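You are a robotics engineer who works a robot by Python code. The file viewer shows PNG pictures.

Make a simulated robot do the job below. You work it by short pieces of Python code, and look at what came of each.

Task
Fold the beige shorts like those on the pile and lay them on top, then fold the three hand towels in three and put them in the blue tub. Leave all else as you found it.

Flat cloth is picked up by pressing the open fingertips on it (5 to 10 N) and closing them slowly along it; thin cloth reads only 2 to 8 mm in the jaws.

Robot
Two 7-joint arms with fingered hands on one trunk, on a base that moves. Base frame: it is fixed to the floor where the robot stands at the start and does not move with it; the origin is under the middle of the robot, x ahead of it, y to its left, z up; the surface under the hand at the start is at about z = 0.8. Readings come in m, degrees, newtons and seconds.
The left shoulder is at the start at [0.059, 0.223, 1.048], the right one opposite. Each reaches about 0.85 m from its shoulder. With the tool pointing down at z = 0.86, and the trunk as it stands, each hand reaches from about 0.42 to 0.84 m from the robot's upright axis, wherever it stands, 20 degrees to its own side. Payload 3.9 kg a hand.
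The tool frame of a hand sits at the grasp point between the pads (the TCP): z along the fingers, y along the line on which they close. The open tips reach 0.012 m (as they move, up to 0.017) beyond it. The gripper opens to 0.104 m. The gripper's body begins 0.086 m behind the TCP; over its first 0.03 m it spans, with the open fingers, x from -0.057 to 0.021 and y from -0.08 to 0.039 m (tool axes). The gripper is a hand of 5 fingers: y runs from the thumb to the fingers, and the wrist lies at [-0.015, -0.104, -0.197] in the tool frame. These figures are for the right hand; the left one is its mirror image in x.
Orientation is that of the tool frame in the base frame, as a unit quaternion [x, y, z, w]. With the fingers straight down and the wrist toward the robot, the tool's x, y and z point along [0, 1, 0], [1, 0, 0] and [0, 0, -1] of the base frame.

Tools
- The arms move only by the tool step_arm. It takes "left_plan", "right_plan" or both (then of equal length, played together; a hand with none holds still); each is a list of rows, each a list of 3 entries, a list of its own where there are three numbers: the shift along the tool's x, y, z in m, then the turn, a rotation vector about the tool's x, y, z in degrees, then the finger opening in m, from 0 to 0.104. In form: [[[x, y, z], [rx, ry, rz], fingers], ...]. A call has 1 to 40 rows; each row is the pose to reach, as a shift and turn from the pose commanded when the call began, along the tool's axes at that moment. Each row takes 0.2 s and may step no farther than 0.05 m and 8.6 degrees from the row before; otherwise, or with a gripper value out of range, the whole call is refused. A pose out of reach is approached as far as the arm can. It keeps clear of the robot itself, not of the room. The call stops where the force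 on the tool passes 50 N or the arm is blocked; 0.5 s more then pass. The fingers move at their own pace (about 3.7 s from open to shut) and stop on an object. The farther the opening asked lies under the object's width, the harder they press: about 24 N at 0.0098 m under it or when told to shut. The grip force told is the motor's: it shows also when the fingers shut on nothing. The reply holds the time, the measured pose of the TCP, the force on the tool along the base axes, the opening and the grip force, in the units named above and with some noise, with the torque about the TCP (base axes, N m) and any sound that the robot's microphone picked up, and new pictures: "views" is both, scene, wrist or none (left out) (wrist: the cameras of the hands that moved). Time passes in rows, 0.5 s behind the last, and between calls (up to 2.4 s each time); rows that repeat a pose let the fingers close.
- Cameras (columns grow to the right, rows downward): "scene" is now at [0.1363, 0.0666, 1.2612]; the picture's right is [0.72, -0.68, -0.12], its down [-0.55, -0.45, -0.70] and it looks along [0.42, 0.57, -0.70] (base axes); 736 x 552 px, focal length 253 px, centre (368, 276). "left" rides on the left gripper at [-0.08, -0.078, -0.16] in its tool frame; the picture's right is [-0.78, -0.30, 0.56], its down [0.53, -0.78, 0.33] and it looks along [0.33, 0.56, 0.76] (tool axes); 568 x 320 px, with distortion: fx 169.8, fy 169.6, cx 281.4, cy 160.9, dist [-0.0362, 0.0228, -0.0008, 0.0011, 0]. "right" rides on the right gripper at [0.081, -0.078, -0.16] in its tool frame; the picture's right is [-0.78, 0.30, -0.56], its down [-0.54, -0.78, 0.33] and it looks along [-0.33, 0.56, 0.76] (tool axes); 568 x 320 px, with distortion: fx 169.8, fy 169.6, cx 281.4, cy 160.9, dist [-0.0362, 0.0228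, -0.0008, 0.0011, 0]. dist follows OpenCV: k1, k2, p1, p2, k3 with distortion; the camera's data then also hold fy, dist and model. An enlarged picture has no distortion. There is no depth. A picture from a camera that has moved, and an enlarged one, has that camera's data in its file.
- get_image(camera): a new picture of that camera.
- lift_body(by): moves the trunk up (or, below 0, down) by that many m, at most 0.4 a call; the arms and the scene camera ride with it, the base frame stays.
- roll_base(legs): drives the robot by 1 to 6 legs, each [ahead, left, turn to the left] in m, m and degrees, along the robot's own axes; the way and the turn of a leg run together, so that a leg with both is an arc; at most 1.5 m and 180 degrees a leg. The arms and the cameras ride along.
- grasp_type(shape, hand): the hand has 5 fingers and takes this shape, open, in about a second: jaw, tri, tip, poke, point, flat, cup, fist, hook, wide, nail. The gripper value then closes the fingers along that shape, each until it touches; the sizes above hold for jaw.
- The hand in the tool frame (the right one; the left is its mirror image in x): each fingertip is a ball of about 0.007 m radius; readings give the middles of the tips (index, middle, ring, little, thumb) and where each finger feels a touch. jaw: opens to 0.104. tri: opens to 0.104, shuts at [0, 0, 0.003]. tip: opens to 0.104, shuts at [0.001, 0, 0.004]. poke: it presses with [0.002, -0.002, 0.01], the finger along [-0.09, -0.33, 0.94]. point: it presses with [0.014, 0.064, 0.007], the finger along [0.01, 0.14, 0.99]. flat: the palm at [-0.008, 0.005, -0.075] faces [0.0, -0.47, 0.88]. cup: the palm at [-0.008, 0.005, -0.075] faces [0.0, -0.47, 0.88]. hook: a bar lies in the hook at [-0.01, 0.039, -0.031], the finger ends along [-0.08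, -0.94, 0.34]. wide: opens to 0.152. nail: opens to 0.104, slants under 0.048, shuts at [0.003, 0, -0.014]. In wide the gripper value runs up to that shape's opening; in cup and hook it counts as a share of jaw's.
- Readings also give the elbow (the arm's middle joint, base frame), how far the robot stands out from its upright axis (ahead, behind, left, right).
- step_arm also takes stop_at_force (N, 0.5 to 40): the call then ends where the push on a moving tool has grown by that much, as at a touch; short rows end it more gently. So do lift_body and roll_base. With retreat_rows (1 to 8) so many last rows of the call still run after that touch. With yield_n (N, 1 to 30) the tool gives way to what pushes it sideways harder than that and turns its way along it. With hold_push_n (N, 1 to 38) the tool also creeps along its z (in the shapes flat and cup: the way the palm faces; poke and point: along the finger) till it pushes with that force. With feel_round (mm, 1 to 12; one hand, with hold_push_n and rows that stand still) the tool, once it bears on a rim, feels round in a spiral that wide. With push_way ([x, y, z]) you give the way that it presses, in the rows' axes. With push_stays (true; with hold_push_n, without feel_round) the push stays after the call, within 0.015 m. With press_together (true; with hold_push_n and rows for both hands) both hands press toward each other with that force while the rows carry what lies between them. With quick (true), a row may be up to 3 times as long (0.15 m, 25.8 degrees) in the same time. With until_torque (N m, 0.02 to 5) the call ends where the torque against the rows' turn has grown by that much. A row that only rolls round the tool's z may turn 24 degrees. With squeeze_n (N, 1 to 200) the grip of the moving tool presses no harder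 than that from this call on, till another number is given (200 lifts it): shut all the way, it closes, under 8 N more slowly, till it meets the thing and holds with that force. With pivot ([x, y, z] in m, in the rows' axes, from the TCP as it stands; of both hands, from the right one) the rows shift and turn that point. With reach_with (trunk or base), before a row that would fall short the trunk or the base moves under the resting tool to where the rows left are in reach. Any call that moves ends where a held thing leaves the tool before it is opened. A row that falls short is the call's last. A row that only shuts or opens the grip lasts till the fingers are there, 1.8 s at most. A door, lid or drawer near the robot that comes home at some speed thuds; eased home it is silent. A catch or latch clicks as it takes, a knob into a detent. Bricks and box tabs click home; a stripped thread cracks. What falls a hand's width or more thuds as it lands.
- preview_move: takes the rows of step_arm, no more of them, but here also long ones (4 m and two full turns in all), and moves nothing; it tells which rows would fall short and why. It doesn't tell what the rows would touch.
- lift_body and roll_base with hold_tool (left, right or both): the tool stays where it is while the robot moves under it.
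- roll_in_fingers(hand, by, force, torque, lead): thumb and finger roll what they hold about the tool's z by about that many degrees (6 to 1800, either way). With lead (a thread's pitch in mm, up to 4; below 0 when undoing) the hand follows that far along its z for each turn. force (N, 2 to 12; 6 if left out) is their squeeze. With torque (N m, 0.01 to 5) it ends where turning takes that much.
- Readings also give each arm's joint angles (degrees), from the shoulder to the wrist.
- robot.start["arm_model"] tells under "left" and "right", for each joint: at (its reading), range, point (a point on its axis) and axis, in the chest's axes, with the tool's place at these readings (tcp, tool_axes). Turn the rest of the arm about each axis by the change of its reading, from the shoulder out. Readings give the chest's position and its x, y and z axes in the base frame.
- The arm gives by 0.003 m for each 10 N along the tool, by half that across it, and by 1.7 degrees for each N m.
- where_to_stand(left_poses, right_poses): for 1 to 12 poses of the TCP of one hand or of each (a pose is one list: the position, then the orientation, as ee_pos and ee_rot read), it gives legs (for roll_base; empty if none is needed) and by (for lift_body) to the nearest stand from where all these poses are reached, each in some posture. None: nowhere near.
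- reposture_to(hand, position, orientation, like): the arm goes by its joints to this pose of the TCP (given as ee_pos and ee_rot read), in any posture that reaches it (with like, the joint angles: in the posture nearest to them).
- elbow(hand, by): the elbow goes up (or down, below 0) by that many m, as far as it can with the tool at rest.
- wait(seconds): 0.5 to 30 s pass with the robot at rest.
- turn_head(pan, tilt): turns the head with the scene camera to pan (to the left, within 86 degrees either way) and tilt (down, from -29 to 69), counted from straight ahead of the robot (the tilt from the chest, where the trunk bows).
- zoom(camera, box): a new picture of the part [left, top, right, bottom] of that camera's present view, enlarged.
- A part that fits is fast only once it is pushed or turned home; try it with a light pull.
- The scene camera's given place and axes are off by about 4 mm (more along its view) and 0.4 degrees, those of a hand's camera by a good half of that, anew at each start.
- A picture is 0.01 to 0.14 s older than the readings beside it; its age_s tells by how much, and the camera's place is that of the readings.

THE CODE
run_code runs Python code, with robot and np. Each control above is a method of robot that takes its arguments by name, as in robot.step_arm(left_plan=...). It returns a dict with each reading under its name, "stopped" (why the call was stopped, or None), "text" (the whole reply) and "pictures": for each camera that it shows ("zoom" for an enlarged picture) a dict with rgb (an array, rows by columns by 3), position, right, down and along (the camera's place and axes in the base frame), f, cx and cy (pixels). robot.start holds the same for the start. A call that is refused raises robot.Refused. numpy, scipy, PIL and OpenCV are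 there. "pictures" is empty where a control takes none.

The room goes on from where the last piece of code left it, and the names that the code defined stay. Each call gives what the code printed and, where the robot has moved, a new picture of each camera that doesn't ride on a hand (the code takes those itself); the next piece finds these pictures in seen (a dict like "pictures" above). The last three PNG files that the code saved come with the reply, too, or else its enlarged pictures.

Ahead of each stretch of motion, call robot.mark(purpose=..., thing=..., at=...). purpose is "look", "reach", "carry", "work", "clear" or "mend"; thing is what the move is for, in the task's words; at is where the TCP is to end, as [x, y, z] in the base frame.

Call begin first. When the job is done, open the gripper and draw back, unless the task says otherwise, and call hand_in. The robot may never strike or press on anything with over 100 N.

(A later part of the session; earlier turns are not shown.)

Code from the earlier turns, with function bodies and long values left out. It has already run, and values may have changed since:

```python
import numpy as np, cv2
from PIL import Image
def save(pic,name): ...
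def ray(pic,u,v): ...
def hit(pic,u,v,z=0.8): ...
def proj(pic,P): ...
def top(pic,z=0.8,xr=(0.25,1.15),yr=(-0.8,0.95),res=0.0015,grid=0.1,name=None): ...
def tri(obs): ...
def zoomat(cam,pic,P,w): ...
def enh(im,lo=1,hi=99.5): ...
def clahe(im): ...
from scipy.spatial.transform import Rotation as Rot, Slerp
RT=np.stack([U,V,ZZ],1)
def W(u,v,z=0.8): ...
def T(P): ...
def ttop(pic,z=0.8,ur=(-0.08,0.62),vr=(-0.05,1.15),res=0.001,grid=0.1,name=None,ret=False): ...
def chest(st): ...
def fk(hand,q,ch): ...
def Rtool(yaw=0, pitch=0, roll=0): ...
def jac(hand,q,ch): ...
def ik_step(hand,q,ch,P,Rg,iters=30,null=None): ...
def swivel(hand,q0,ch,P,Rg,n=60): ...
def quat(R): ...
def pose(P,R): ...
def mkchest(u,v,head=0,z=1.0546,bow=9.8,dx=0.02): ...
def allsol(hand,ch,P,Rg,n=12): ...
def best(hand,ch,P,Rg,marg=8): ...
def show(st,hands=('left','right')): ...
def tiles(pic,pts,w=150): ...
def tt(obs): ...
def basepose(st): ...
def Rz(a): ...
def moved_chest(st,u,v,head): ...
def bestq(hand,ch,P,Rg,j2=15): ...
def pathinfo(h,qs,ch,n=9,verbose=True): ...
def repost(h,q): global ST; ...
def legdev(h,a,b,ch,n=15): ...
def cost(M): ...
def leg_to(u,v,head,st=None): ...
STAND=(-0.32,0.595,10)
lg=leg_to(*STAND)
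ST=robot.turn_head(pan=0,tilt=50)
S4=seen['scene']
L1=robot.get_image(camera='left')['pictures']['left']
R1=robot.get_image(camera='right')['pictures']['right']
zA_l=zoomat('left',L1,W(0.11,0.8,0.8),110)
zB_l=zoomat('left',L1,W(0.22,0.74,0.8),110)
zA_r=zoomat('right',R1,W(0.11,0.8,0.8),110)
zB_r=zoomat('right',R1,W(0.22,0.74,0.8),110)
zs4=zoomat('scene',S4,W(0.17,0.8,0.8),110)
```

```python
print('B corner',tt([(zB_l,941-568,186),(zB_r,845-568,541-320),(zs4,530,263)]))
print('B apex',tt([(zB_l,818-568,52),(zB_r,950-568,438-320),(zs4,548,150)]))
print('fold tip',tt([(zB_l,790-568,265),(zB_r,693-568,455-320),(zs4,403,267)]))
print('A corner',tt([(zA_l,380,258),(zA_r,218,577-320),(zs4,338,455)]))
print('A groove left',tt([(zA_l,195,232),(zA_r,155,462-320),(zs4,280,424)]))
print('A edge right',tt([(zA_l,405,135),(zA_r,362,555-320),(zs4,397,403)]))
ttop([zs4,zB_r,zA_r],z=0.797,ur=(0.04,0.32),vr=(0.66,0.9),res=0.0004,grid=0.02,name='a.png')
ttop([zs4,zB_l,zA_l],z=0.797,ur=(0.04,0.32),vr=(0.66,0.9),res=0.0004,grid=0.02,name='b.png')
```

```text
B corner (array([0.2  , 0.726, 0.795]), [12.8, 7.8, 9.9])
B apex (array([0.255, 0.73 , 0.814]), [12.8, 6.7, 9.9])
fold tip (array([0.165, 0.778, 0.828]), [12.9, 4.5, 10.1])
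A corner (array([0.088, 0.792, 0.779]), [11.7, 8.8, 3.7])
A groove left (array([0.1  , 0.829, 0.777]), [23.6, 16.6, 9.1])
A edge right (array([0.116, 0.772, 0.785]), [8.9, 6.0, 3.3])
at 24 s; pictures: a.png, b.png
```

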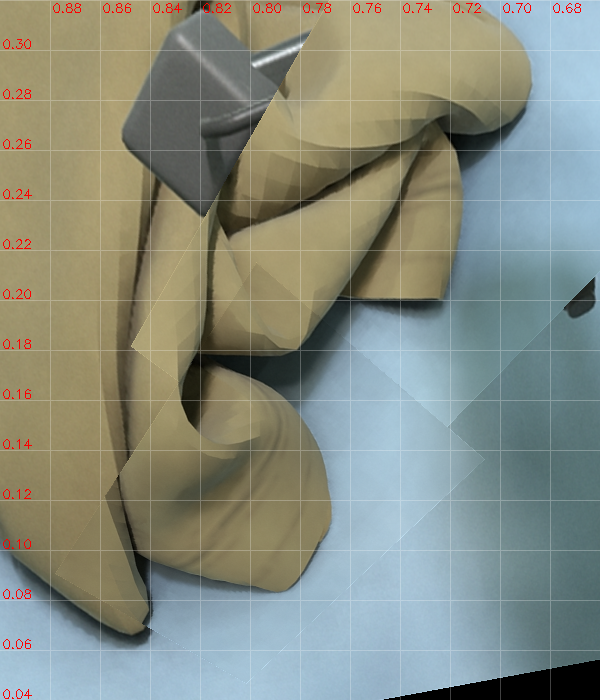

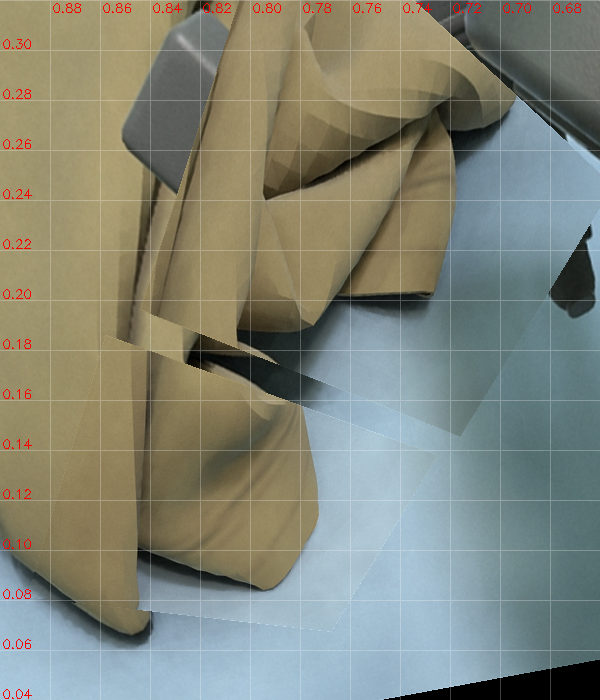

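```python
from scipy.interpolate import PchipInterpolator, CubicSpline
from scipy.spatial.transform import RotationSpline
OPEN={'left':0.104,'right':0.104}
def cur(h,st=None):
    st=st or ST; return np.array(st[h+'_ee_pos']),Rot.from_quat(st[h+'_ee_rot']).as_matrix()
def ypr(Rm):
    # inverse of Rtool
    y=RT.T@Rm[:,1]; yaw=np.degrees(np.arctan2(y[1],y[0])); pitch=np.degrees(np.arcsin(np.clip(y[2],-1,1)))
    d=Rtool(yaw,pitch).T@Rm; return yaw,pitch,np.degrees(np.arctan2(d[0,2],d[0,0]))
def curwp(h):
    p,Rm=cur(h); return list(T(p))+list(ypr(Rm))+[OPEN[h]]
def build(wps,speed=0.2,rspeed=35,ease=True,hold=0,n=None):
    # wps: {hand:[(u,v,z,yaw,pitch,roll,open),...]}, same count for both hands; returns poses per row
    A={h:np.array([curwp(h)]+[list(w) for w in wps[h]],float) for h in wps}
    dur=np.max([np.maximum.reduce([np.linalg.norm(np.diff(a[:,:3],axis=0),axis=1)/speed,np.linalg.norm(np.diff(a[:,3:6],axis=0),axis=1)/rspeed,np.abs(np.diff(a[:,6]))/0.028,np.full(len(a)-1,0.05)]) for a in A.values()],axis=0)
    t=np.r_[0,np.cumsum(dur)]; N=n or max(1,int(np.ceil(t[-1]/0.2+(1.5 if ease else 0))))
    while True:
        w=np.ones(N)
        if ease and N>=4: w[0]=0.5; w[-1]=0.35; w[-2]=0.75
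        s=np.cumsum(w)/w.sum()*t[-1]; out={}; ok=True
        for h,a in A.items():
            X=PchipInterpolator(t,a)(s) if len(a)>2 else a[0]+(a[1]-a[0])*(s/t[-1])[:,None]
            ps=[(W(*x[:3]),Rtool(*x[3:6]),float(np.clip(x[6],0,0.104))) for x in X]
            pp,pR=cur(h)
            for P,Rm,_ in ps:
                if np.linalg.norm(P-pp)>0.049 or np.degrees(Rot.from_matrix(pR.T@Rm).magnitude())>8.4: ok=False
                pp,pR=P,Rm
            out[h]=ps+[ps[-1]]*hold
        if ok: return out
        N+=1
def torows(h,ps):
    p0,R0_=cur(h)
    return [[[float(x) for x in R0_.T@(P-p0)],[float(x) for x in np.degrees(Rot.from_matrix(R0_.T@Rm).as_rotvec())],o] for P,Rm,o in ps]
def predict(out):
    ch=chest(ST)
    for h,ps in out.items():
        q=np.array(ST[h+'_joint angles']); ev=[];wv=[];em=0
        for P,Rm,_ in ps:
            q,e=ik_step(h,q,ch,P,Rm,15); pts=fk(h,q,ch)[2]; ev.append(T(pts[3])); wv.append(T(pts[5])); em=max(em,e)
        ev=np.array(ev);wv=np.array(wv)
        print(' pred',h,len(ps),'rows; q end',np.round(q),'elbow end',ev[-1],'elb v',np.round([ev[:,1].min(),ev[:,1].max()],3),'wrist v',np.round([wv[:,1].min(),wv[:,1].max()],3),'err',round(em,4))
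def go(left=None,right=None,speed=0.2,rspeed=35,ease=True,hold=0,n=None,dry=False,force=False,**kw):
    global ST
    wps={h:w for h,w in (('left',left),('right',right)) if w is not None}
    out=build(wps,speed,rspeed,ease,hold,n); predict(out)
    plans={h+'_plan':torows(h,ps) for h,ps in out.items()}
    pv=robot.preview_move(**plans)['text']
    okk=pv.startswith('every row is in reach')
    if dry or not okk: print(pv)
    if dry or (not okk and not force): print('NOT MOVED'); return False
    ST=robot.step_arm(**plans,**kw)
    for h in wps: OPEN[h]=out[h][-1][2]
    show(ST,tuple(wps)); return True
def mark(purpose,thing,u,v,z): robot.mark(purpose=purpose,thing=thing,at=[float(x) for x in W(u,v,z)])
def tips(h):
    p,Rm=cur(h); return np.array([T(p+Rm@np.array(t)) for t in ST[h+'_fingertips']])
print(curwp('right'),curwp('left'))
mark('reach','beige shorts',0.21,0.737,0.8)
go(right=[(0.205,0.735,0.845,5,22,0,0.036)],speed=0.12)
print(tips('right'))
R2=robot.get_image(camera='right')['pictures']['right']; L2=robot.get_image(camera='left')['pictures']['left']
a=zoomat('right',R2,W(0.21,0.735,0.81),220); b=zoomat('left',L2,W(0.21,0.735,0.81),120)
Image.fromarray(np.hstack([b['rgb'],a['rgb']])).save('a.png')
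```

```text
[np.float64(0.15986236216366628), np.float64(0.6771347023771953), np.float64(0.9713), np.float64(20.059166051917025), np.float64(9.863121336115004), np.float64(-0.09981964765599277), 0.104] [np.float64(0.09818152428407394), np.float64(0.906821563643728), np.float64(0.9999), np.float64(10.225341909021715), np.float64(24.99547140912894), np.float64(-0.04554467260475607), 0.104]
 pred right 14 rows; q end [ 32.  -1. -58.  75. -28. -68.  70.] elbow end [-0.096  0.432  0.986] elb v [0.365 0.432] wrist v [0.619 0.705] err 0.0
right tcp [0.205 0.736 0.845] F [0.1, -0.3, 0.1] open 0.0372 grip 0.0 q [31.4, -0.7, -57.2, 75.9, -28.2, -67.2, 69.7] elb [-0.098  0.432  0.985]
t 27.0 stopped None base [-0.321  0.597] 10.2 chest [-0.349  0.593  1.259] bow 0.1 travel [-0.373, 0.019] out [0.59, 0.32, 0.38, 0.29]
  > right joints allow a turn about the tool's z of: [20.0, -160.0]
[[0.227 0.744 0.85 ]
 [0.232 0.727 0.851]
 [0.23  0.711 0.854]
 [0.229 0.695 0.867]
 [0.183 0.733 0.833]]
at 27 s; pictures: scene, a.png
```

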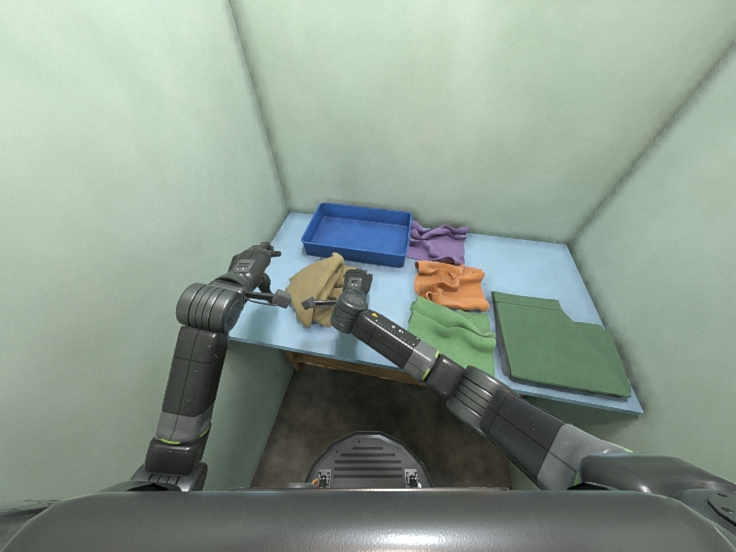

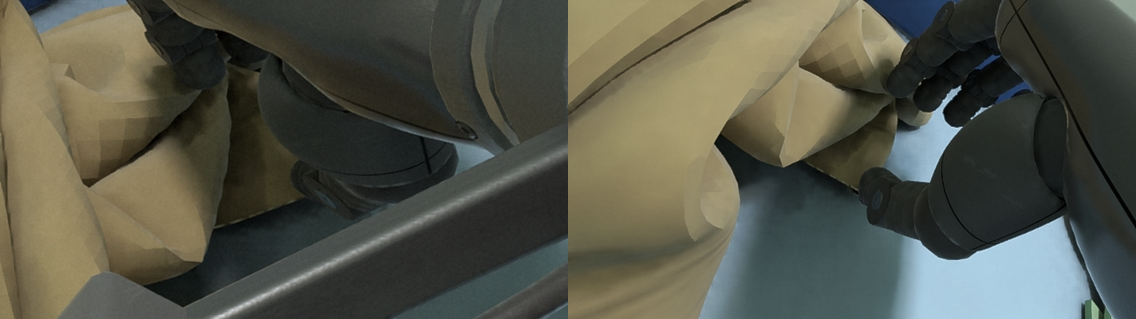

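```python
go(right=[(0.208,0.734,0.785,5,22,0,0.036)],speed=0.04,ease=False,stop_at_force=4)
print(tips('right'))
def wristpics(P,w=200,wl=None,name='a.png',hands=('left','right')):
    global PL,PR
    ims=[]; out={}
    for h in hands:
        p=robot.get_image(camera=h)['pictures'][h]; Ph=P[h] if isinstance(P,dict) else P
        z=zoomat(h,p,Ph,(wl or w) if h=='left' else w); out[h]=z; ims.append(z['rgb'])
    im=np.hstack(ims); im=(255*(im/255.)**0.75).astype(np.uint8)
    Image.fromarray(im).save(name); return out
wp=wristpics(W(0.21,0.735,0.80),130,110)
```

```text
pred right 8 rows; q end [ 31.  -3. -59.  63. -33. -59.  79.] elbow end [-0.105  0.443  0.983] elb v [0.433 0.443] wrist v [0.704 0.705] err 0.0
right tcp [0.207 0.736 0.822] F [0.1, -0.7, 1.4] open 0.0345 grip 0.1 q [30.7, -1.8, -57.3, 71.2, -30.5, -64.1, 72.7] elb [-0.102  0.437  0.983]
t 28.9 stopped stopped in row 5 (right hand): the force on the tool changed by as much as was asked; the commanded pose now lies on the row's line, as far along as the tool got base [-0.321  0.597] 10.2 chest [-0.349  0.593  1.259] bow 0.1 travel [-0.373, 0.018] out [0.59, 0.32, 0.38, 0.28]
  > right joints allow a turn about the tool's z of: [20.0, -80.0]
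  > stopped in row 5 (right hand): the force on the tool changed by as much as was asked; the commanded pose now lies on the row's line, as far along as the tool got
[[0.23  0.745 0.827]
 [0.233 0.727 0.828]
 [0.231 0.711 0.831]
 [0.231 0.695 0.843]
 [0.183 0.734 0.81 ]]
at 29 s; pictures: scene, a.png
```

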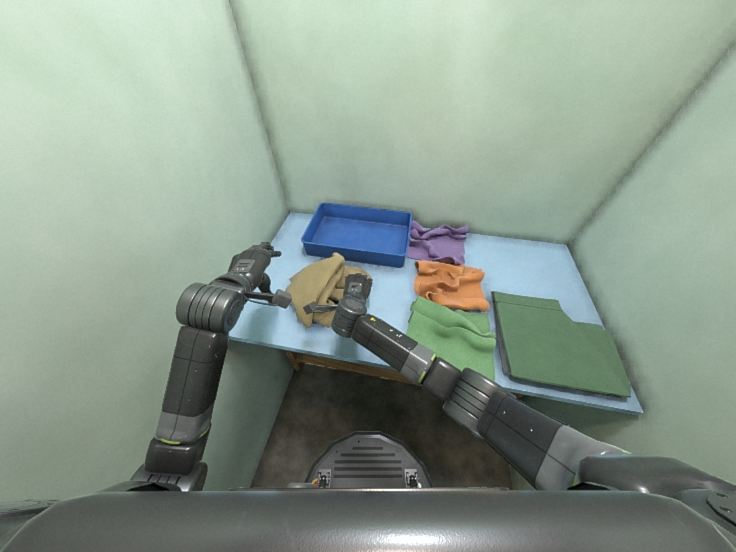

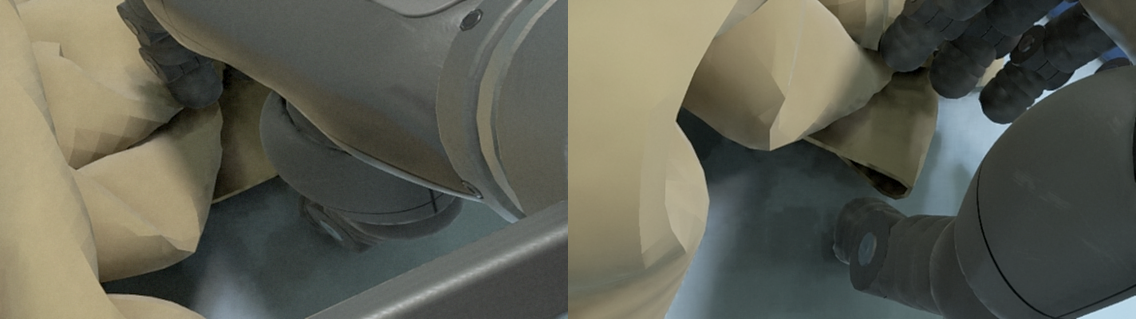

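```python
def draw(pic,pts,col=(255,0,0),gam=0.6,scale=1):
    im=(255*(pic['rgb']/255.)**gam).astype(np.uint8).copy()
    for P in pts:
        c=proj(pic,W(*P))
        if np.isfinite(c).all(): cv2.circle(im,(int(c[0]),int(c[1])),3,col,-1)
    return im
tp=tips('right')
print(tt([(wp['right'],908-568,190),(zB_l,941-568,186),(zB_r,845-568,541-320),(zs4,530,263)]))
print(tt([(wp['right'],908-568,190),(zB_l,941-568,186)]),tt([(wp['right'],908-568,190),(zB_r,845-568,541-320)]))
print('disc',tt([(wp['right'],868-568,245),(wp['left'],327,228)]))
R3=robot.get_image(camera='right')['pictures']['right']
z1=zoomat('right',R3,W(0.19,0.735,0.80),95)
pts=list(tp)+[(tp[4][0],tp[4][1],z) for z in (0.8,0.79,0.78)]
Image.fromarray(np.hstack([draw(wp['left'],pts),draw(z1,pts)])).resize((1600,451)).save('a.png')
ST=robot.wait(seconds=0.5); show(ST,('right',))
```

```text
(array([0.191, 0.726, 0.813]), [21.3, 21.9, 9.3, 14.5])
(array([0.177, 0.737, 0.834]), [2.3, 2.2]) (array([0.193, 0.725, 0.816]), [9.0, 6.2])
disc (array([0.153, 0.749, 0.841]), [7.7, 6.7])
right tcp [0.206 0.736 0.821] F [0.4, -0.5, 1.4] open 0.0357 grip 0.1 q [30.6, -1.8, -57.3, 71.3, -30.7, -64.1, 72.8] elb [-0.103  0.437  0.983]
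t 29.6 stopped None base [-0.321  0.597] 10.2 chest [-0.349  0.593  1.259] bow 0.1 travel [-0.373, 0.018] out [0.59, 0.32, 0.38, 0.28]
at 30 s; pictures: scene, a.png
```

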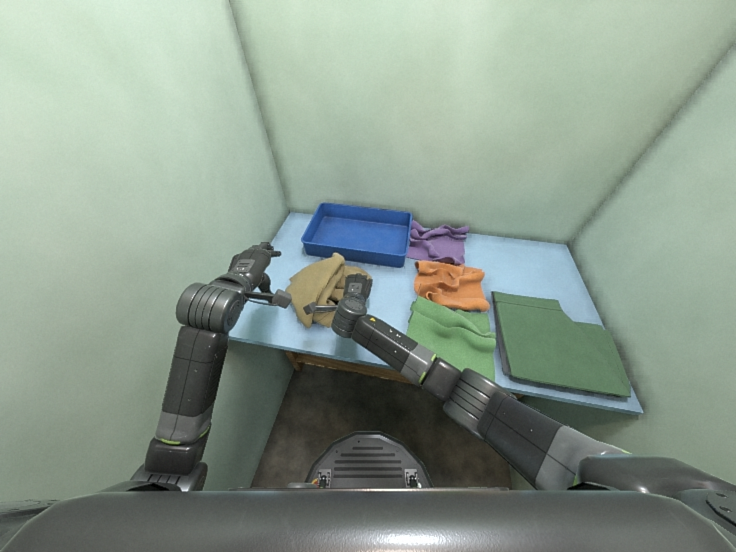

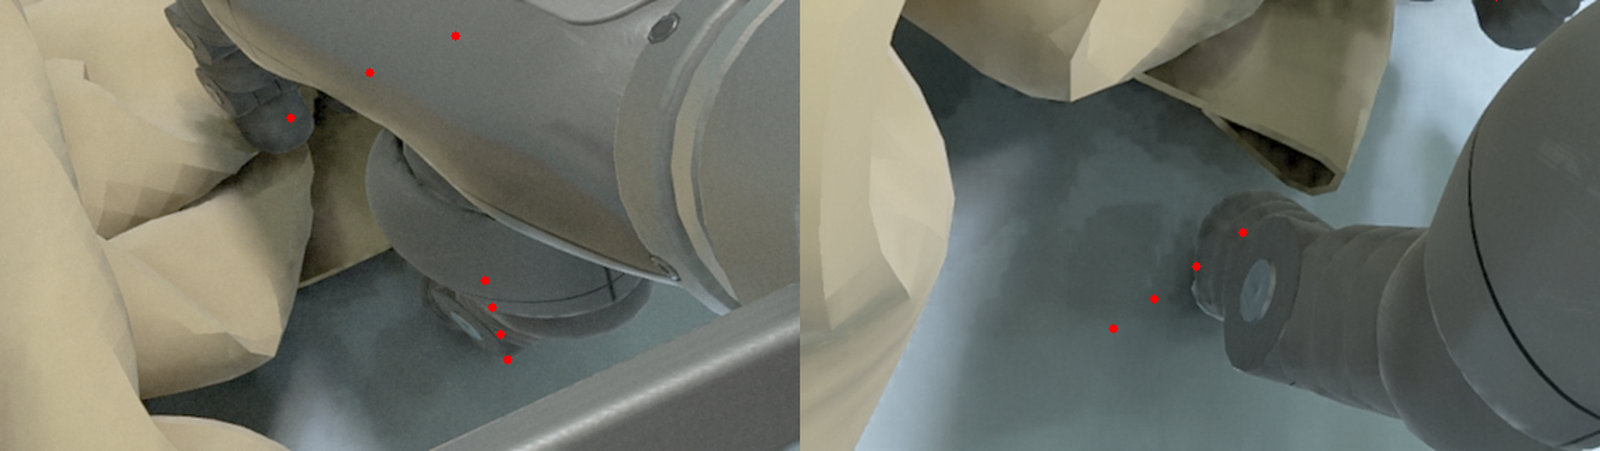

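```python
ZT=0.801
print(ST['right_fingertips'])
go(right=[(0.207,0.733,0.8175,-3,7,0,0.033)],speed=0.05,rspeed=20,ease=False,hold=2,hold_push_n=5)
print(tips('right'))
wp=wristpics(W(0.21,0.735,0.81),130,110)
```

```text
[[0.0062, 0.025, 0.0047], [-0.0111, 0.0263, 0.0044], [-0.0267, 0.0244, 0.0003], [-0.0428, 0.0274, -0.0117], [-0.0001, -0.0258, 0.004]]
 pred right 7 rows; q end [ 35.  -8. -50.  64. -18. -73.  66.] elbow end [-0.088  0.472  1.003] elb v [0.445 0.472] wrist v [0.711 0.725] err 0.0
right tcp [0.208 0.733 0.815] F [-0.8, -0.7, 4.2] open 0.0336 grip 0.1 q [34.8, -7.4, -49.3, 64.1, -17.9, -71.8, 65.9] elb [-0.088  0.471  1.001]
t 31.4 stopped None base [-0.321  0.597] 10.2 chest [-0.35   0.593  1.259] bow 0.1 travel [-0.373, 0.018] out [0.6, 0.32, 0.38, 0.28]
  > right joints allow a turn about the tool's z of: [10.0, -120.0]
[[0.232 0.739 0.813]
 [0.231 0.721 0.813]
 [0.23  0.705 0.818]
 [0.23  0.69  0.829]
 [0.183 0.734 0.807]]
at 31 s; pictures: scene, a.png
```

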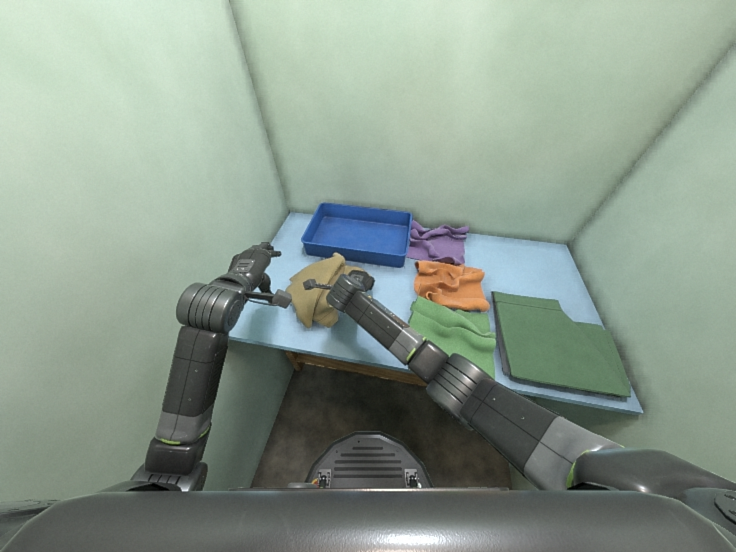

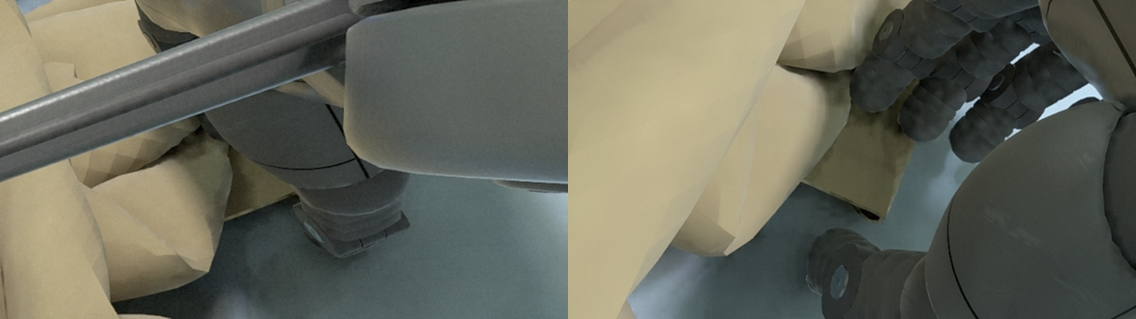

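```python
def pinch(hands,push=6,to=0.0,extra=2,step=0.0055,**kw):
    global ST
    n=int(np.ceil((max(OPEN[h] for h in hands)-to)/step))
    plans={h+'_plan':[[[0,0,0],[0,0,0],float(max(to,OPEN[h]-(OPEN[h]-to)*(i+1)/n))] for i in range(n+extra)] for h in hands}
    if push: kw['hold_push_n']=push
    ST=robot.step_arm(**plans,**kw)
    for h in hands: OPEN[h]=to
    show(ST,hands)
pinch(('right',),push=5)
print(tips('right'))
wp=wristpics(W(0.21,0.735,0.81),130,110)
```

```text
right tcp [0.209 0.733 0.812] F [1.3, -0.8, 5.5] open 0.003 grip 23.4 q [34.8, -7.5, -49.3, 63.5, -18.3, -71.2, 66.2] elb [-0.089  0.471  1.001]
t 34.9 stopped None base [-0.321  0.597] 10.2 chest [-0.35   0.593  1.259] bow 0.1 travel [-0.373, 0.018] out [0.59, 0.32, 0.38, 0.28]
  > right joints allow a turn about the tool's z of: [10.0, -120.0]
[[0.217 0.741 0.81 ]
 [0.218 0.721 0.81 ]
 [0.212 0.705 0.813]
 [0.213 0.691 0.824]
 [0.207 0.735 0.812]]
at 35 s; pictures: scene, a.png
```

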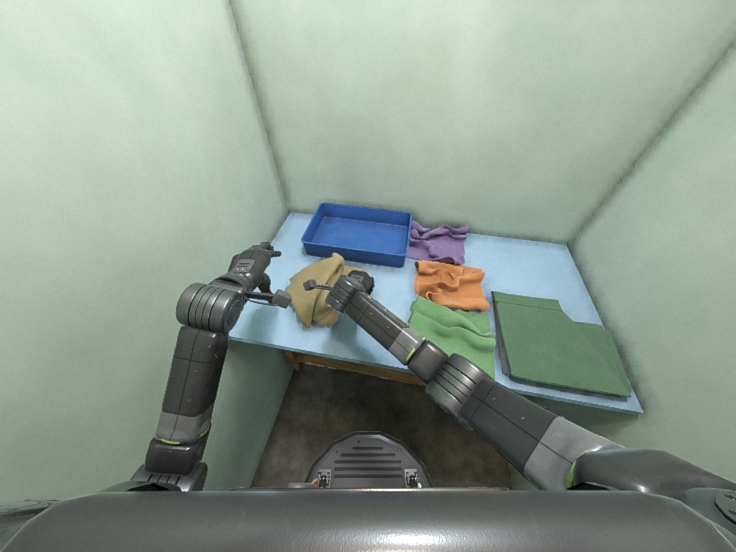

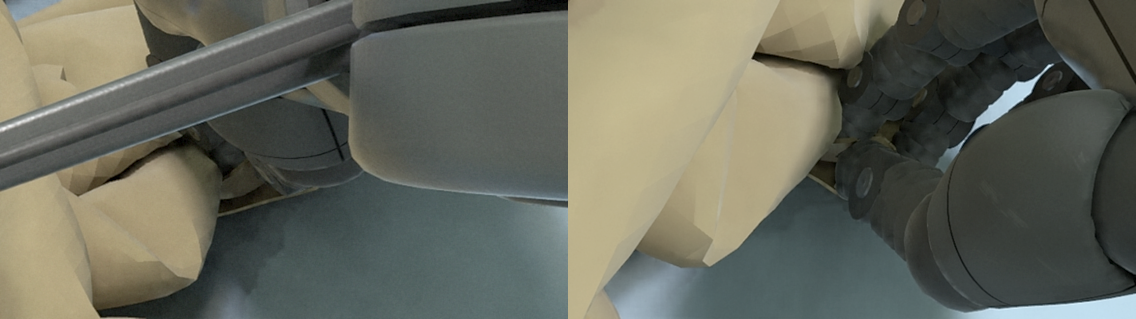

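```python
mark('carry','beige shorts',0.17,0.62,0.87)
go(right=[(0.205,0.725,0.83,0,7,0,0),(0.18,0.63,0.87,25,7,0,0)],speed=0.08,rspeed=20)
wp=wristpics(cur('right')[0],160,200)
```

```text
pred right 10 rows; q end [ 29.  19. -46.  99.  10. -68.  36.] elbow end [-0.092  0.314  0.991] elb v [0.314 0.467] wrist v [0.562 0.719] err 0.0
right tcp [0.18  0.629 0.866] F [-0.1, 0.6, -0.7] open 0.0 grip 24.4 q [32.6, 22.9, -52.2, 99.2, 11.7, -66.6, 41.5] elb [-0.077  0.3    1.007]
t 38.0 stopped None base [-0.321  0.597] 10.2 chest [-0.349  0.592  1.26 ] bow 0.1 travel [-0.373, 0.018] out [0.55, 0.32, 0.38, 0.41]
  > right joints allow a turn about the tool's z of: [100.0, -190.0]
at 39 s; pictures: scene, a.png
```

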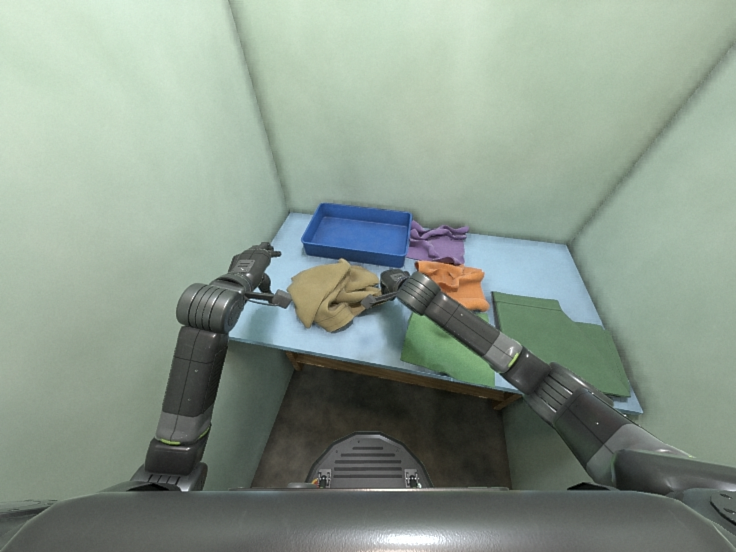

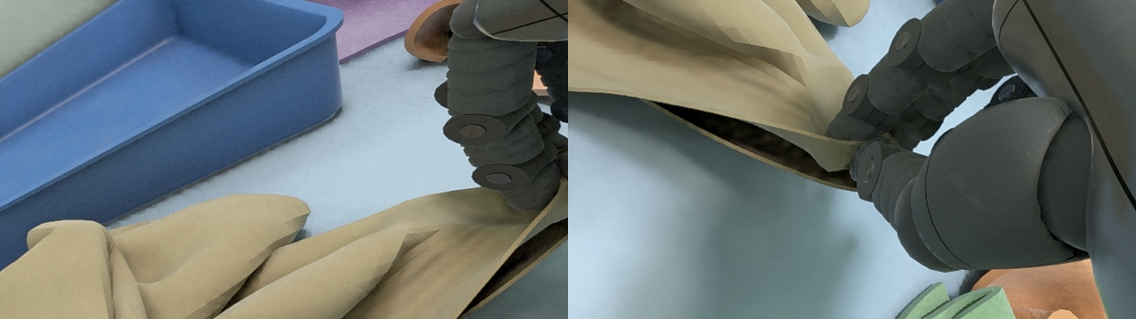

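```python
S5=seen['scene']
z5=zoomat('scene',S5,W(0.15,0.76,0.81),125); save(z5,'b.png')
PLf=robot.get_image(camera='left')['pictures']['left']; PRf=robot.get_image(camera='right')['pictures']['right']
g=zoomat('right',PRf,cur('right')[0],70); g2=zoomat('left',PLf,cur('right')[0],70)
aL=zoomat('left',PLf,W(0.11,0.77,0.81),150); aR=zoomat('right',PRf,W(0.11,0.77,0.81),200)
gm=lambda im,g_=0.7:(255*(im/255.)**g_).astype(np.uint8)
Image.fromarray(np.vstack([np.hstack([gm(g2['rgb']),gm(g['rgb'])]),np.hstack([aL['rgb'],aR['rgb']])])).save('a.png')
print(ST['text'])
```

```text
clock: 38.0
left_ee_pos: [0.323, 0.4971, 1.0]
left_ee_rot: [0.54, 0.813, 0.18, 0.12]
left_contact_force: [-0.2, 0.0, 0.0]
left_ft_torque: [0.01, -0.04, -0.02]
left_opening: 0.1038
left_gripper_force: 0.0
left_shape: jaw
left_fingertips: [[-0.0055, 0.0582, 0.0027], [0.0106, 0.0595, 0.0044], [0.0277, 0.0603, 0.0003], [0.0428, 0.057, -0.0196], [-0.0001, -0.059, 0.0021]]
left_joint angles: [5.7, 17.1, -5.0, 129.5, 5.5, -71.5, 15.2]
left_elbow: [-0.086, 0.419, 0.95]
right_ee_pos: [0.4631, 0.2442, 0.8661]
right_ee_rot: [0.442, 0.895, 0.054, 0.026]
right_contact_force: [-0.1, 0.6, -0.7]
right_ft_torque: [0.03, 0.09, 0.04]
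right_opening: 0.0
right_gripper_force: 24.4
right_shape: jaw
right_fingertips: [[0.0059, 0.0047, 0.0028], [-0.0112, 0.0099, 0.004], [-0.027, 0.002, -0.0003], [-0.0433, 0.0036, -0.011], [-0.0034, 0.0028, -0.0006]]
right_joint angles: [32.6, 22.9, -52.2, 99.2, 11.7, -66.6, 41.5]
right_elbow: [0.284, -0.133, 1.007]
right joints allow a turn about the tool's z of: [100.0, -190.0]
trunk travel left (down, up): [-0.373, 0.018]
robot x, y, heading: [-0.0185, 0.1031, 22.8]
stands out: [0.55, 0.32, 0.38, 0.41]
chest position: [-0.0447, 0.0924, 1.2595]
chest axes: [[0.9209, 0.3899, -0.0023], [-0.3899, 0.9209, -0.0003], [0.002, 0.0012, 1.0]]
head pan, tilt: [0.1, 50.0]
at 43 s; pictures: b.png, a.png
```

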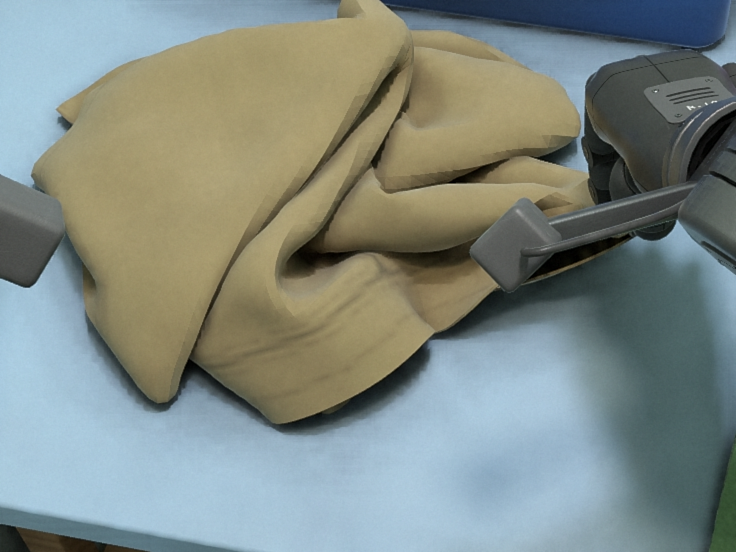

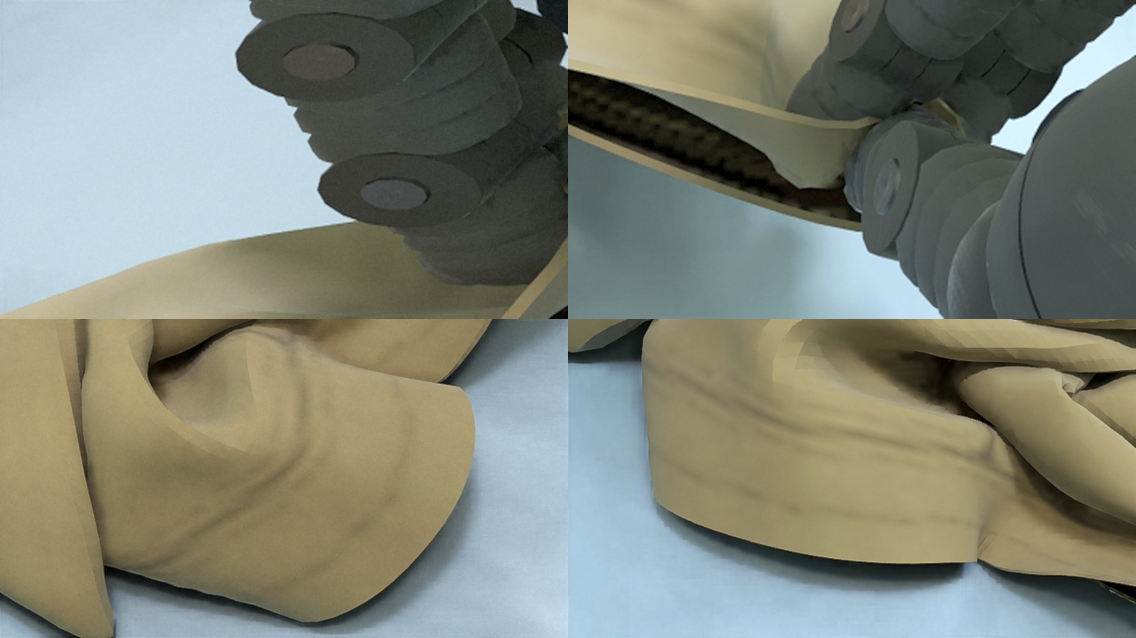

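```python
print('A corner',tt([(z5,280,424),(aL,308,621-320),(aR,657-568,505-320)]))
print('kink',tt([(z5,434,332),(aR,978-568,560-320)]))
print('groove left',tt([(z5,222,378),(aL,150,572-320),(aR,650-568,370-320)]))
ttop([S5,z5],z=0.81,ur=(0.02,0.34),vr=(0.6,1.0),res=0.0005,grid=0.02,name='a.png')
def spheres(h,P,Rm):
    s=-1 if h=='left' else 1
    L=[((0.085,-0.083,-0.17),0.032),((0.05,-0.09,-0.175),0.015),((-0.015,-0.104,-0.197),0.062),((-0.015,-0.06,-0.135),0.04),((-0.017,-0.01,-0.085),0.045),((-0.012,0.015,-0.035),0.036),((0,-0.03,-0.04),0.02),((0,0,-0.003),0.016)]
    return [(P+Rm@np.array([s*c[0],c[1],c[2]]),r_) for c,r_ in L]
def gap(wl,wr):
    a=spheres('left',W(*wl[:3]),Rtool(*wl[3:6])); b=spheres('right',W(*wr[:3]),Rtool(*wr[3:6]))
    return round(min(np.linalg.norm(p-q)-r1-r2 for p,r1 in a for q,r2 in b),3)
for yl in (-20,0,15): print(yl,[gap((0.1,0.79,0.815,yl,0,0),(0.18,0.63,0.866,yr,7,0)) for yr in (25,45)])
```

```text
A corner (array([0.07 , 0.788, 0.792]), [5.0, 14.6, 8.7])
kink (array([0.138, 0.724, 0.786]), [2.5, 3.1])
groove left (array([0.086, 0.824, 0.807]), [14.6, 14.0, 12.4])
-20 [np.float64(0.039), np.float64(0.075)]
0 [np.float64(0.003), np.float64(0.037)]
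15 [np.float64(-0.017), np.float64(0.016)]
at 43 s; pictures: a.png
```

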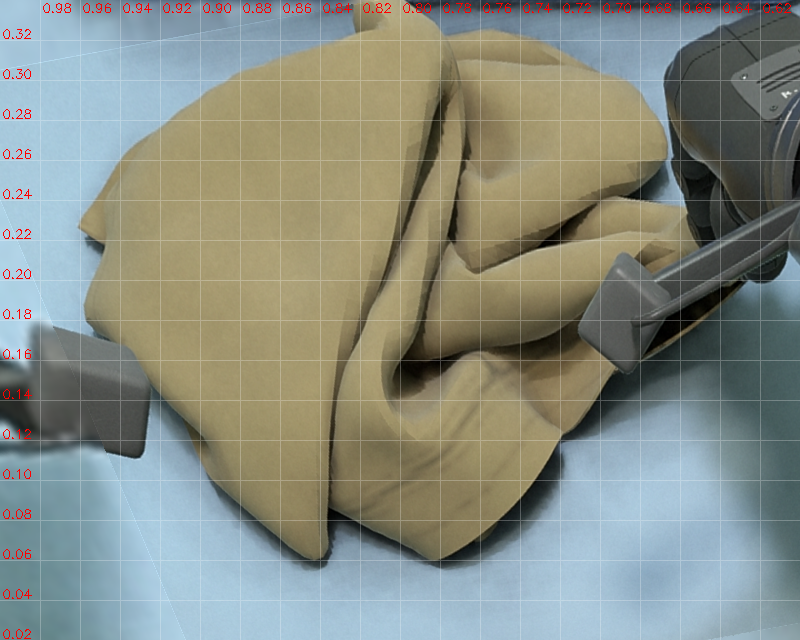

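```python
mark('reach','beige shorts',0.081,0.786,0.813)
go(left=[(0.085,0.83,0.91,0,10,0,0.065),(0.081,0.786,0.84,-5,0,0,0.044)],right=[(0.18,0.629,0.866,42,7,0,0),(0.18,0.629,0.866,48,7,0,0)],speed=0.14)
go(left=[(0.081,0.786,0.806,-5,0,0,0.044)],speed=0.03,ease=False,stop_at_force=4)
print(tips('left'))
wp=wristpics(cur('left')[0],150,170)
```

```text
pred left 13 rows; q end [  8.  11. -22. 109.   8. -75.  10.] elbow end [-0.301  0.882  0.943] elb v [0.882 0.919] wrist v [0.81  0.888] err 0.0
 pred right 13 rows; q end [ 39.  30. -57.  95.  36. -52.  16.] elbow end [-0.054  0.267  1.038] elb v [0.267 0.298] wrist v [0.524 0.559] err 0.0
left tcp [0.081 0.787 0.84 ] F [-0.3, -0.3, 0.5] open 0.0432 grip 0.1 q [8.0, 12.6, -22.9, 109.8, 8.2, -75.0, 11.7] elb [-0.301  0.892  0.944]
right tcp [0.179 0.63  0.866] F [-0.2, 0.8, -1.0] open 0.0003 grip 24.1 q [38.5, 29.6, -56.3, 95.6, 36.1, -52.6, 16.5] elb [-0.056  0.269  1.037]
t 47.0 stopped None base [-0.321  0.597] 10.2 chest [-0.349  0.591  1.259] bow 0.1 travel [-0.373, 0.018] out [0.55, 0.32, 0.35, 0.45]
  > left joints allow a turn about the tool's z of: [210.0, -50.0]
  > right joints allow a turn about the tool's z of: [120.0, -170.0]
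 pred left 6 rows; q end [  6.  12. -23. 105.   7. -69.  11.] elbow end [-0.308  0.887  0.943] elb v [0.887 0.89 ] wrist v [0.81  0.811] err 0.0
left tcp [0.081 0.786 0.816] F [-0.3, -0.2, 2.7] open 0.0435 grip 0.0 q [7.0, 12.4, -23.3, 106.3, 7.7, -71.0, 11.5] elb [-0.305  0.89   0.943]
t 49.2 stopped stopped in row 6 (left hand): the force on the tool changed by as much as was asked; the commanded pose now lies on the row's line, as far along as the tool got base [-0.321  0.597] 10.2 chest [-0.349  0.591  1.259] bow 0.1 travel [-0.373, 0.018] out [0.55, 0.32, 0.35, 0.45]
  > left joints allow a turn about the tool's z of: [210.0, -50.0]
  > stopped in row 6 (left hand): the force on the tool changed by as much as was asked; the commanded pose now lies on the row's line, as far along as the tool got
[[0.109 0.777 0.812]
 [0.111 0.795 0.812]
 [0.113 0.81  0.816]
 [0.116 0.827 0.828]
 [0.052 0.789 0.813]]
at 49 s; pictures: scene, a.png
```

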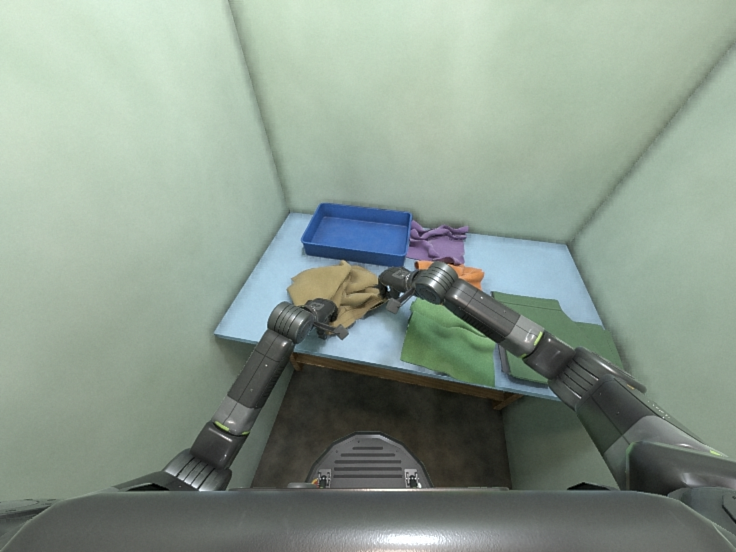

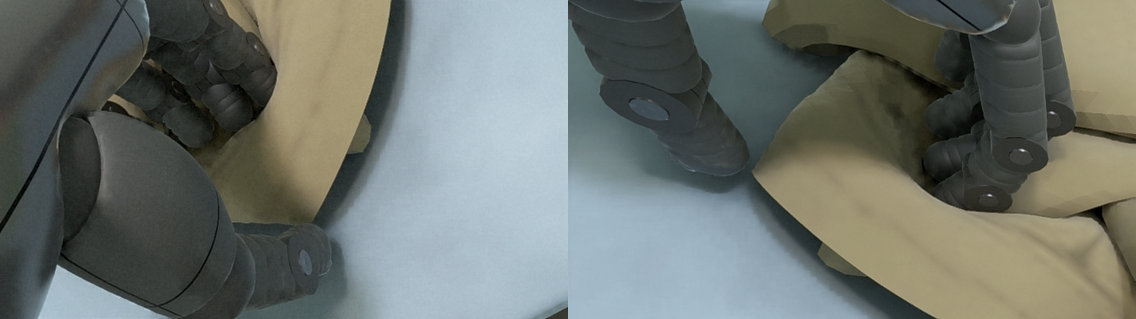

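```python
go(left=[(0.081,0.786,0.8135,-5,5,0,0.044)],n=2,ease=False,hold_push_n=6)
pinch(('left',),push=6)
print(tips('left'))
wp=wristpics(cur('left')[0],150,150)
```

```text
pred left 2 rows; q end [  4.  13. -23. 108.   6. -64.  12.] elbow end [-0.325  0.889  0.941] elb v [0.889 0.889] wrist v [0.811 0.812] err 0.0
left tcp [0.08  0.786 0.815] F [-0.7, 0.5, 6.1] open 0.0441 grip 0.1 q [3.6, 13.1, -23.2, 107.8, 5.5, -64.3, 12.0] elb [-0.325  0.89   0.941]
t 50.3 stopped None base [-0.321  0.597] 10.2 chest [-0.35   0.591  1.259] bow 0.1 travel [-0.373, 0.018] out [0.55, 0.32, 0.36, 0.45]
  > left joints allow a turn about the tool's z of: [220.0, -40.0]
left tcp [0.082 0.785 0.813] F [0.9, -0.9, 6.0] open 0.012 grip 23.7 q [3.5, 13.2, -23.2, 107.5, 5.5, -63.4, 11.9] elb [-0.326  0.89   0.941]
t 54.9 stopped None base [-0.321  0.597] 10.2 chest [-0.349  0.591  1.259] bow 0.1 travel [-0.373, 0.018] out [0.55, 0.32, 0.36, 0.45]
  > left joints allow a turn about the tool's z of: [220.0, -40.0]
[[0.096 0.779 0.811]
 [0.095 0.795 0.813]
 [0.094 0.812 0.814]
 [0.096 0.827 0.826]
 [0.08  0.784 0.814]]
at 55 s; pictures: scene, a.png
```

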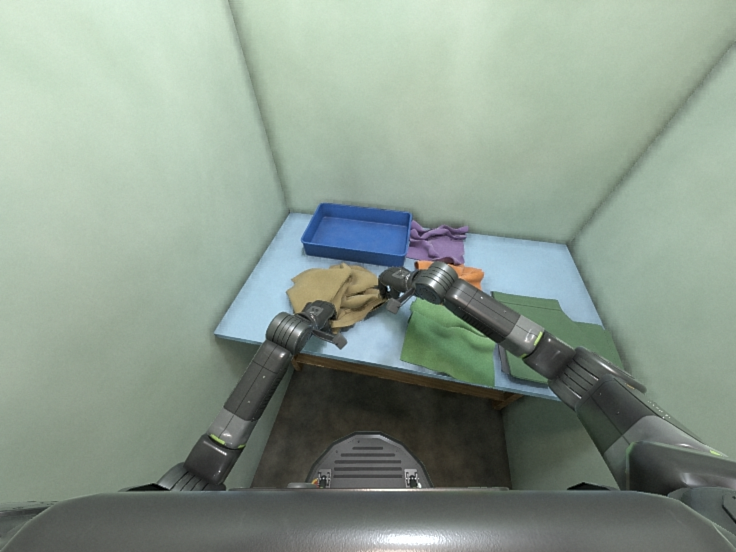

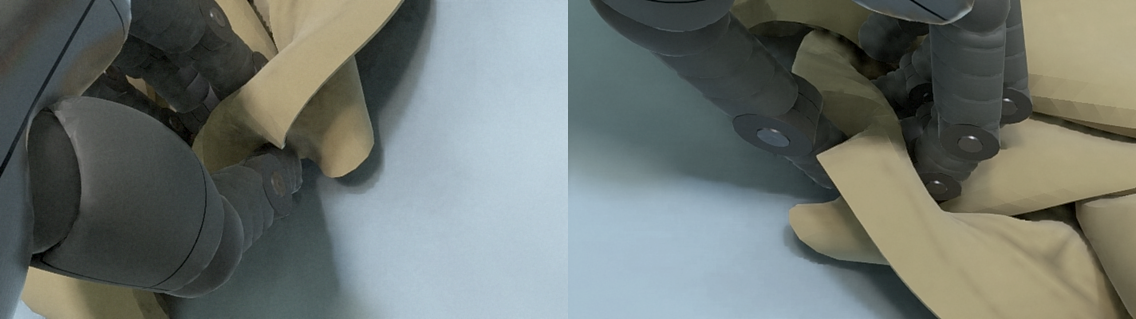

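```python
mark('carry','beige shorts',0.2,0.76,1.17)
wl=[(0.10,0.81,0.88,-12,12,0,0),(0.16,0.86,1.02,-18,35,0,0),(0.22,0.865,1.17,-20,50,0,0)]
wr=[(0.175,0.635,0.89,42,12,0,0),(0.18,0.665,1.02,32,35,0,0),(0.22,0.66,1.17,28,50,0,0)]
print([gap(a,b) for a,b in zip(wl,wr)])
go(left=wl,right=wr,speed=0.12,rspeed=25)
wp=wristpics(W(0.22,0.76,1.08),400)
```

```text
[np.float64(0.082), np.float64(0.118), np.float64(0.135)]
 pred left 18 rows; q end [ 32.  28. -10. 109.  50. -45.  -7.] elbow end [-0.211  0.996  1.025] elb v [0.897 0.997] wrist v [0.818 0.954] err 0.0
 pred right 18 rows; q end [ 40.  20. -40. 120.  -4. -61.  40.] elbow end [-0.042  0.317  1.031] elb v [0.266 0.317] wrist v [0.525 0.547] err 0.0
left tcp [0.221 0.866 1.165] F [-0.6, -0.2, -1.6] open 0.0039 grip 23.9 q [31.9, 28.3, -10.4, 109.6, 49.1, -45.8, -5.7] elb [-0.21   0.998  1.023]
right tcp [0.221 0.661 1.169] F [-0.1, 0.5, -0.7] open 0.0 grip 24.2 q [40.1, 20.0, -39.6, 120.4, -3.5, -61.2, 39.7] elb [-0.043  0.319  1.031]
t 60.1 stopped None base [-0.321  0.597] 10.2 chest [-0.348  0.592  1.259] bow 0.2 travel [-0.373, 0.018] out [0.61, 0.32, 0.45, 0.4]
  > left joints allow a turn about the tool's z of: [190.0, -70.0]
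  > right joints allow a turn about the tool's z of: [60.0, -300.0]
at 61 s; pictures: scene, a.png
```

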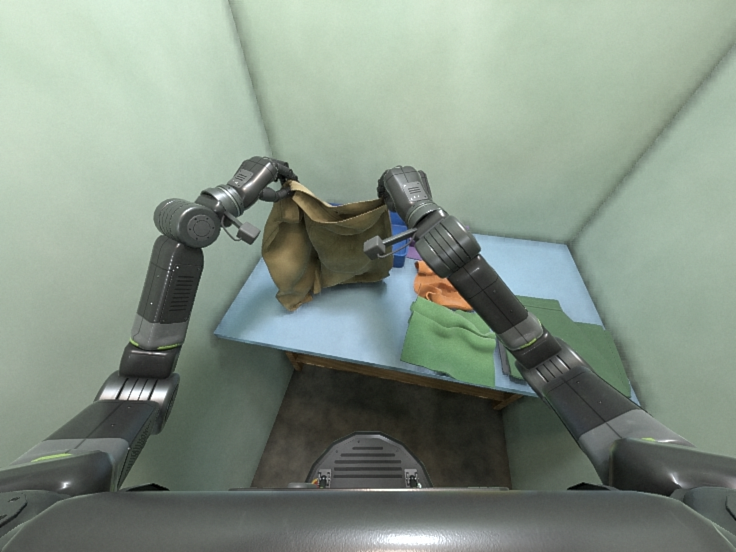

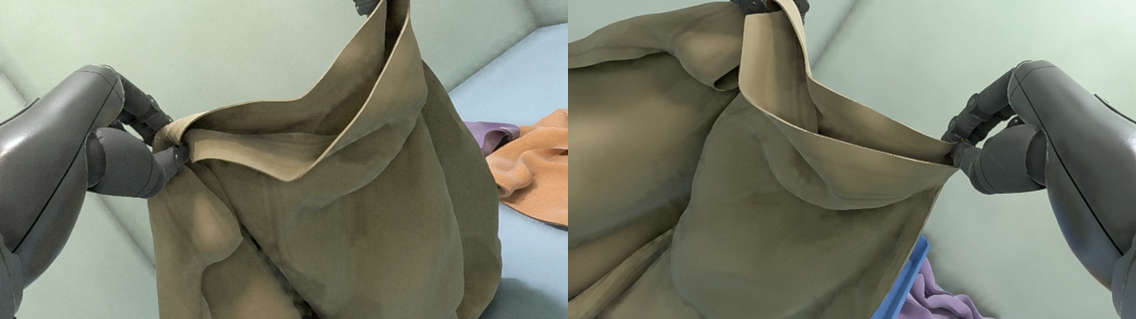

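```python
S6=robot.get_image(camera='scene')['pictures']['scene']
z6=robot.zoom(camera='scene',box=[220,165,420,315])['pictures']['zoom']; Image.fromarray(gm(z6['rgb'],0.75)).save('a.png')
PLf=robot.get_image(camera='left')['pictures']['left']; PRf=robot.get_image(camera='right')['pictures']['right']
g1=zoomat('left',PLf,cur('left')[0],130); g2=zoomat('right',PRf,cur('left')[0],130)
Image.fromarray(np.vstack([np.hstack([gm(PLf['rgb']),gm(PRf['rgb'])]),np.hstack([gm(g1['rgb']),gm(g2['rgb'])])])).save('b.png')
z7=zoomat('scene',S6,cur('left')[0]+[0,0,-0.03],80); Image.fromarray(gm(z7['rgb'],0.75)).save('c.png')
```

```text
at 62 s; pictures: a.png, b.png, c.png
```

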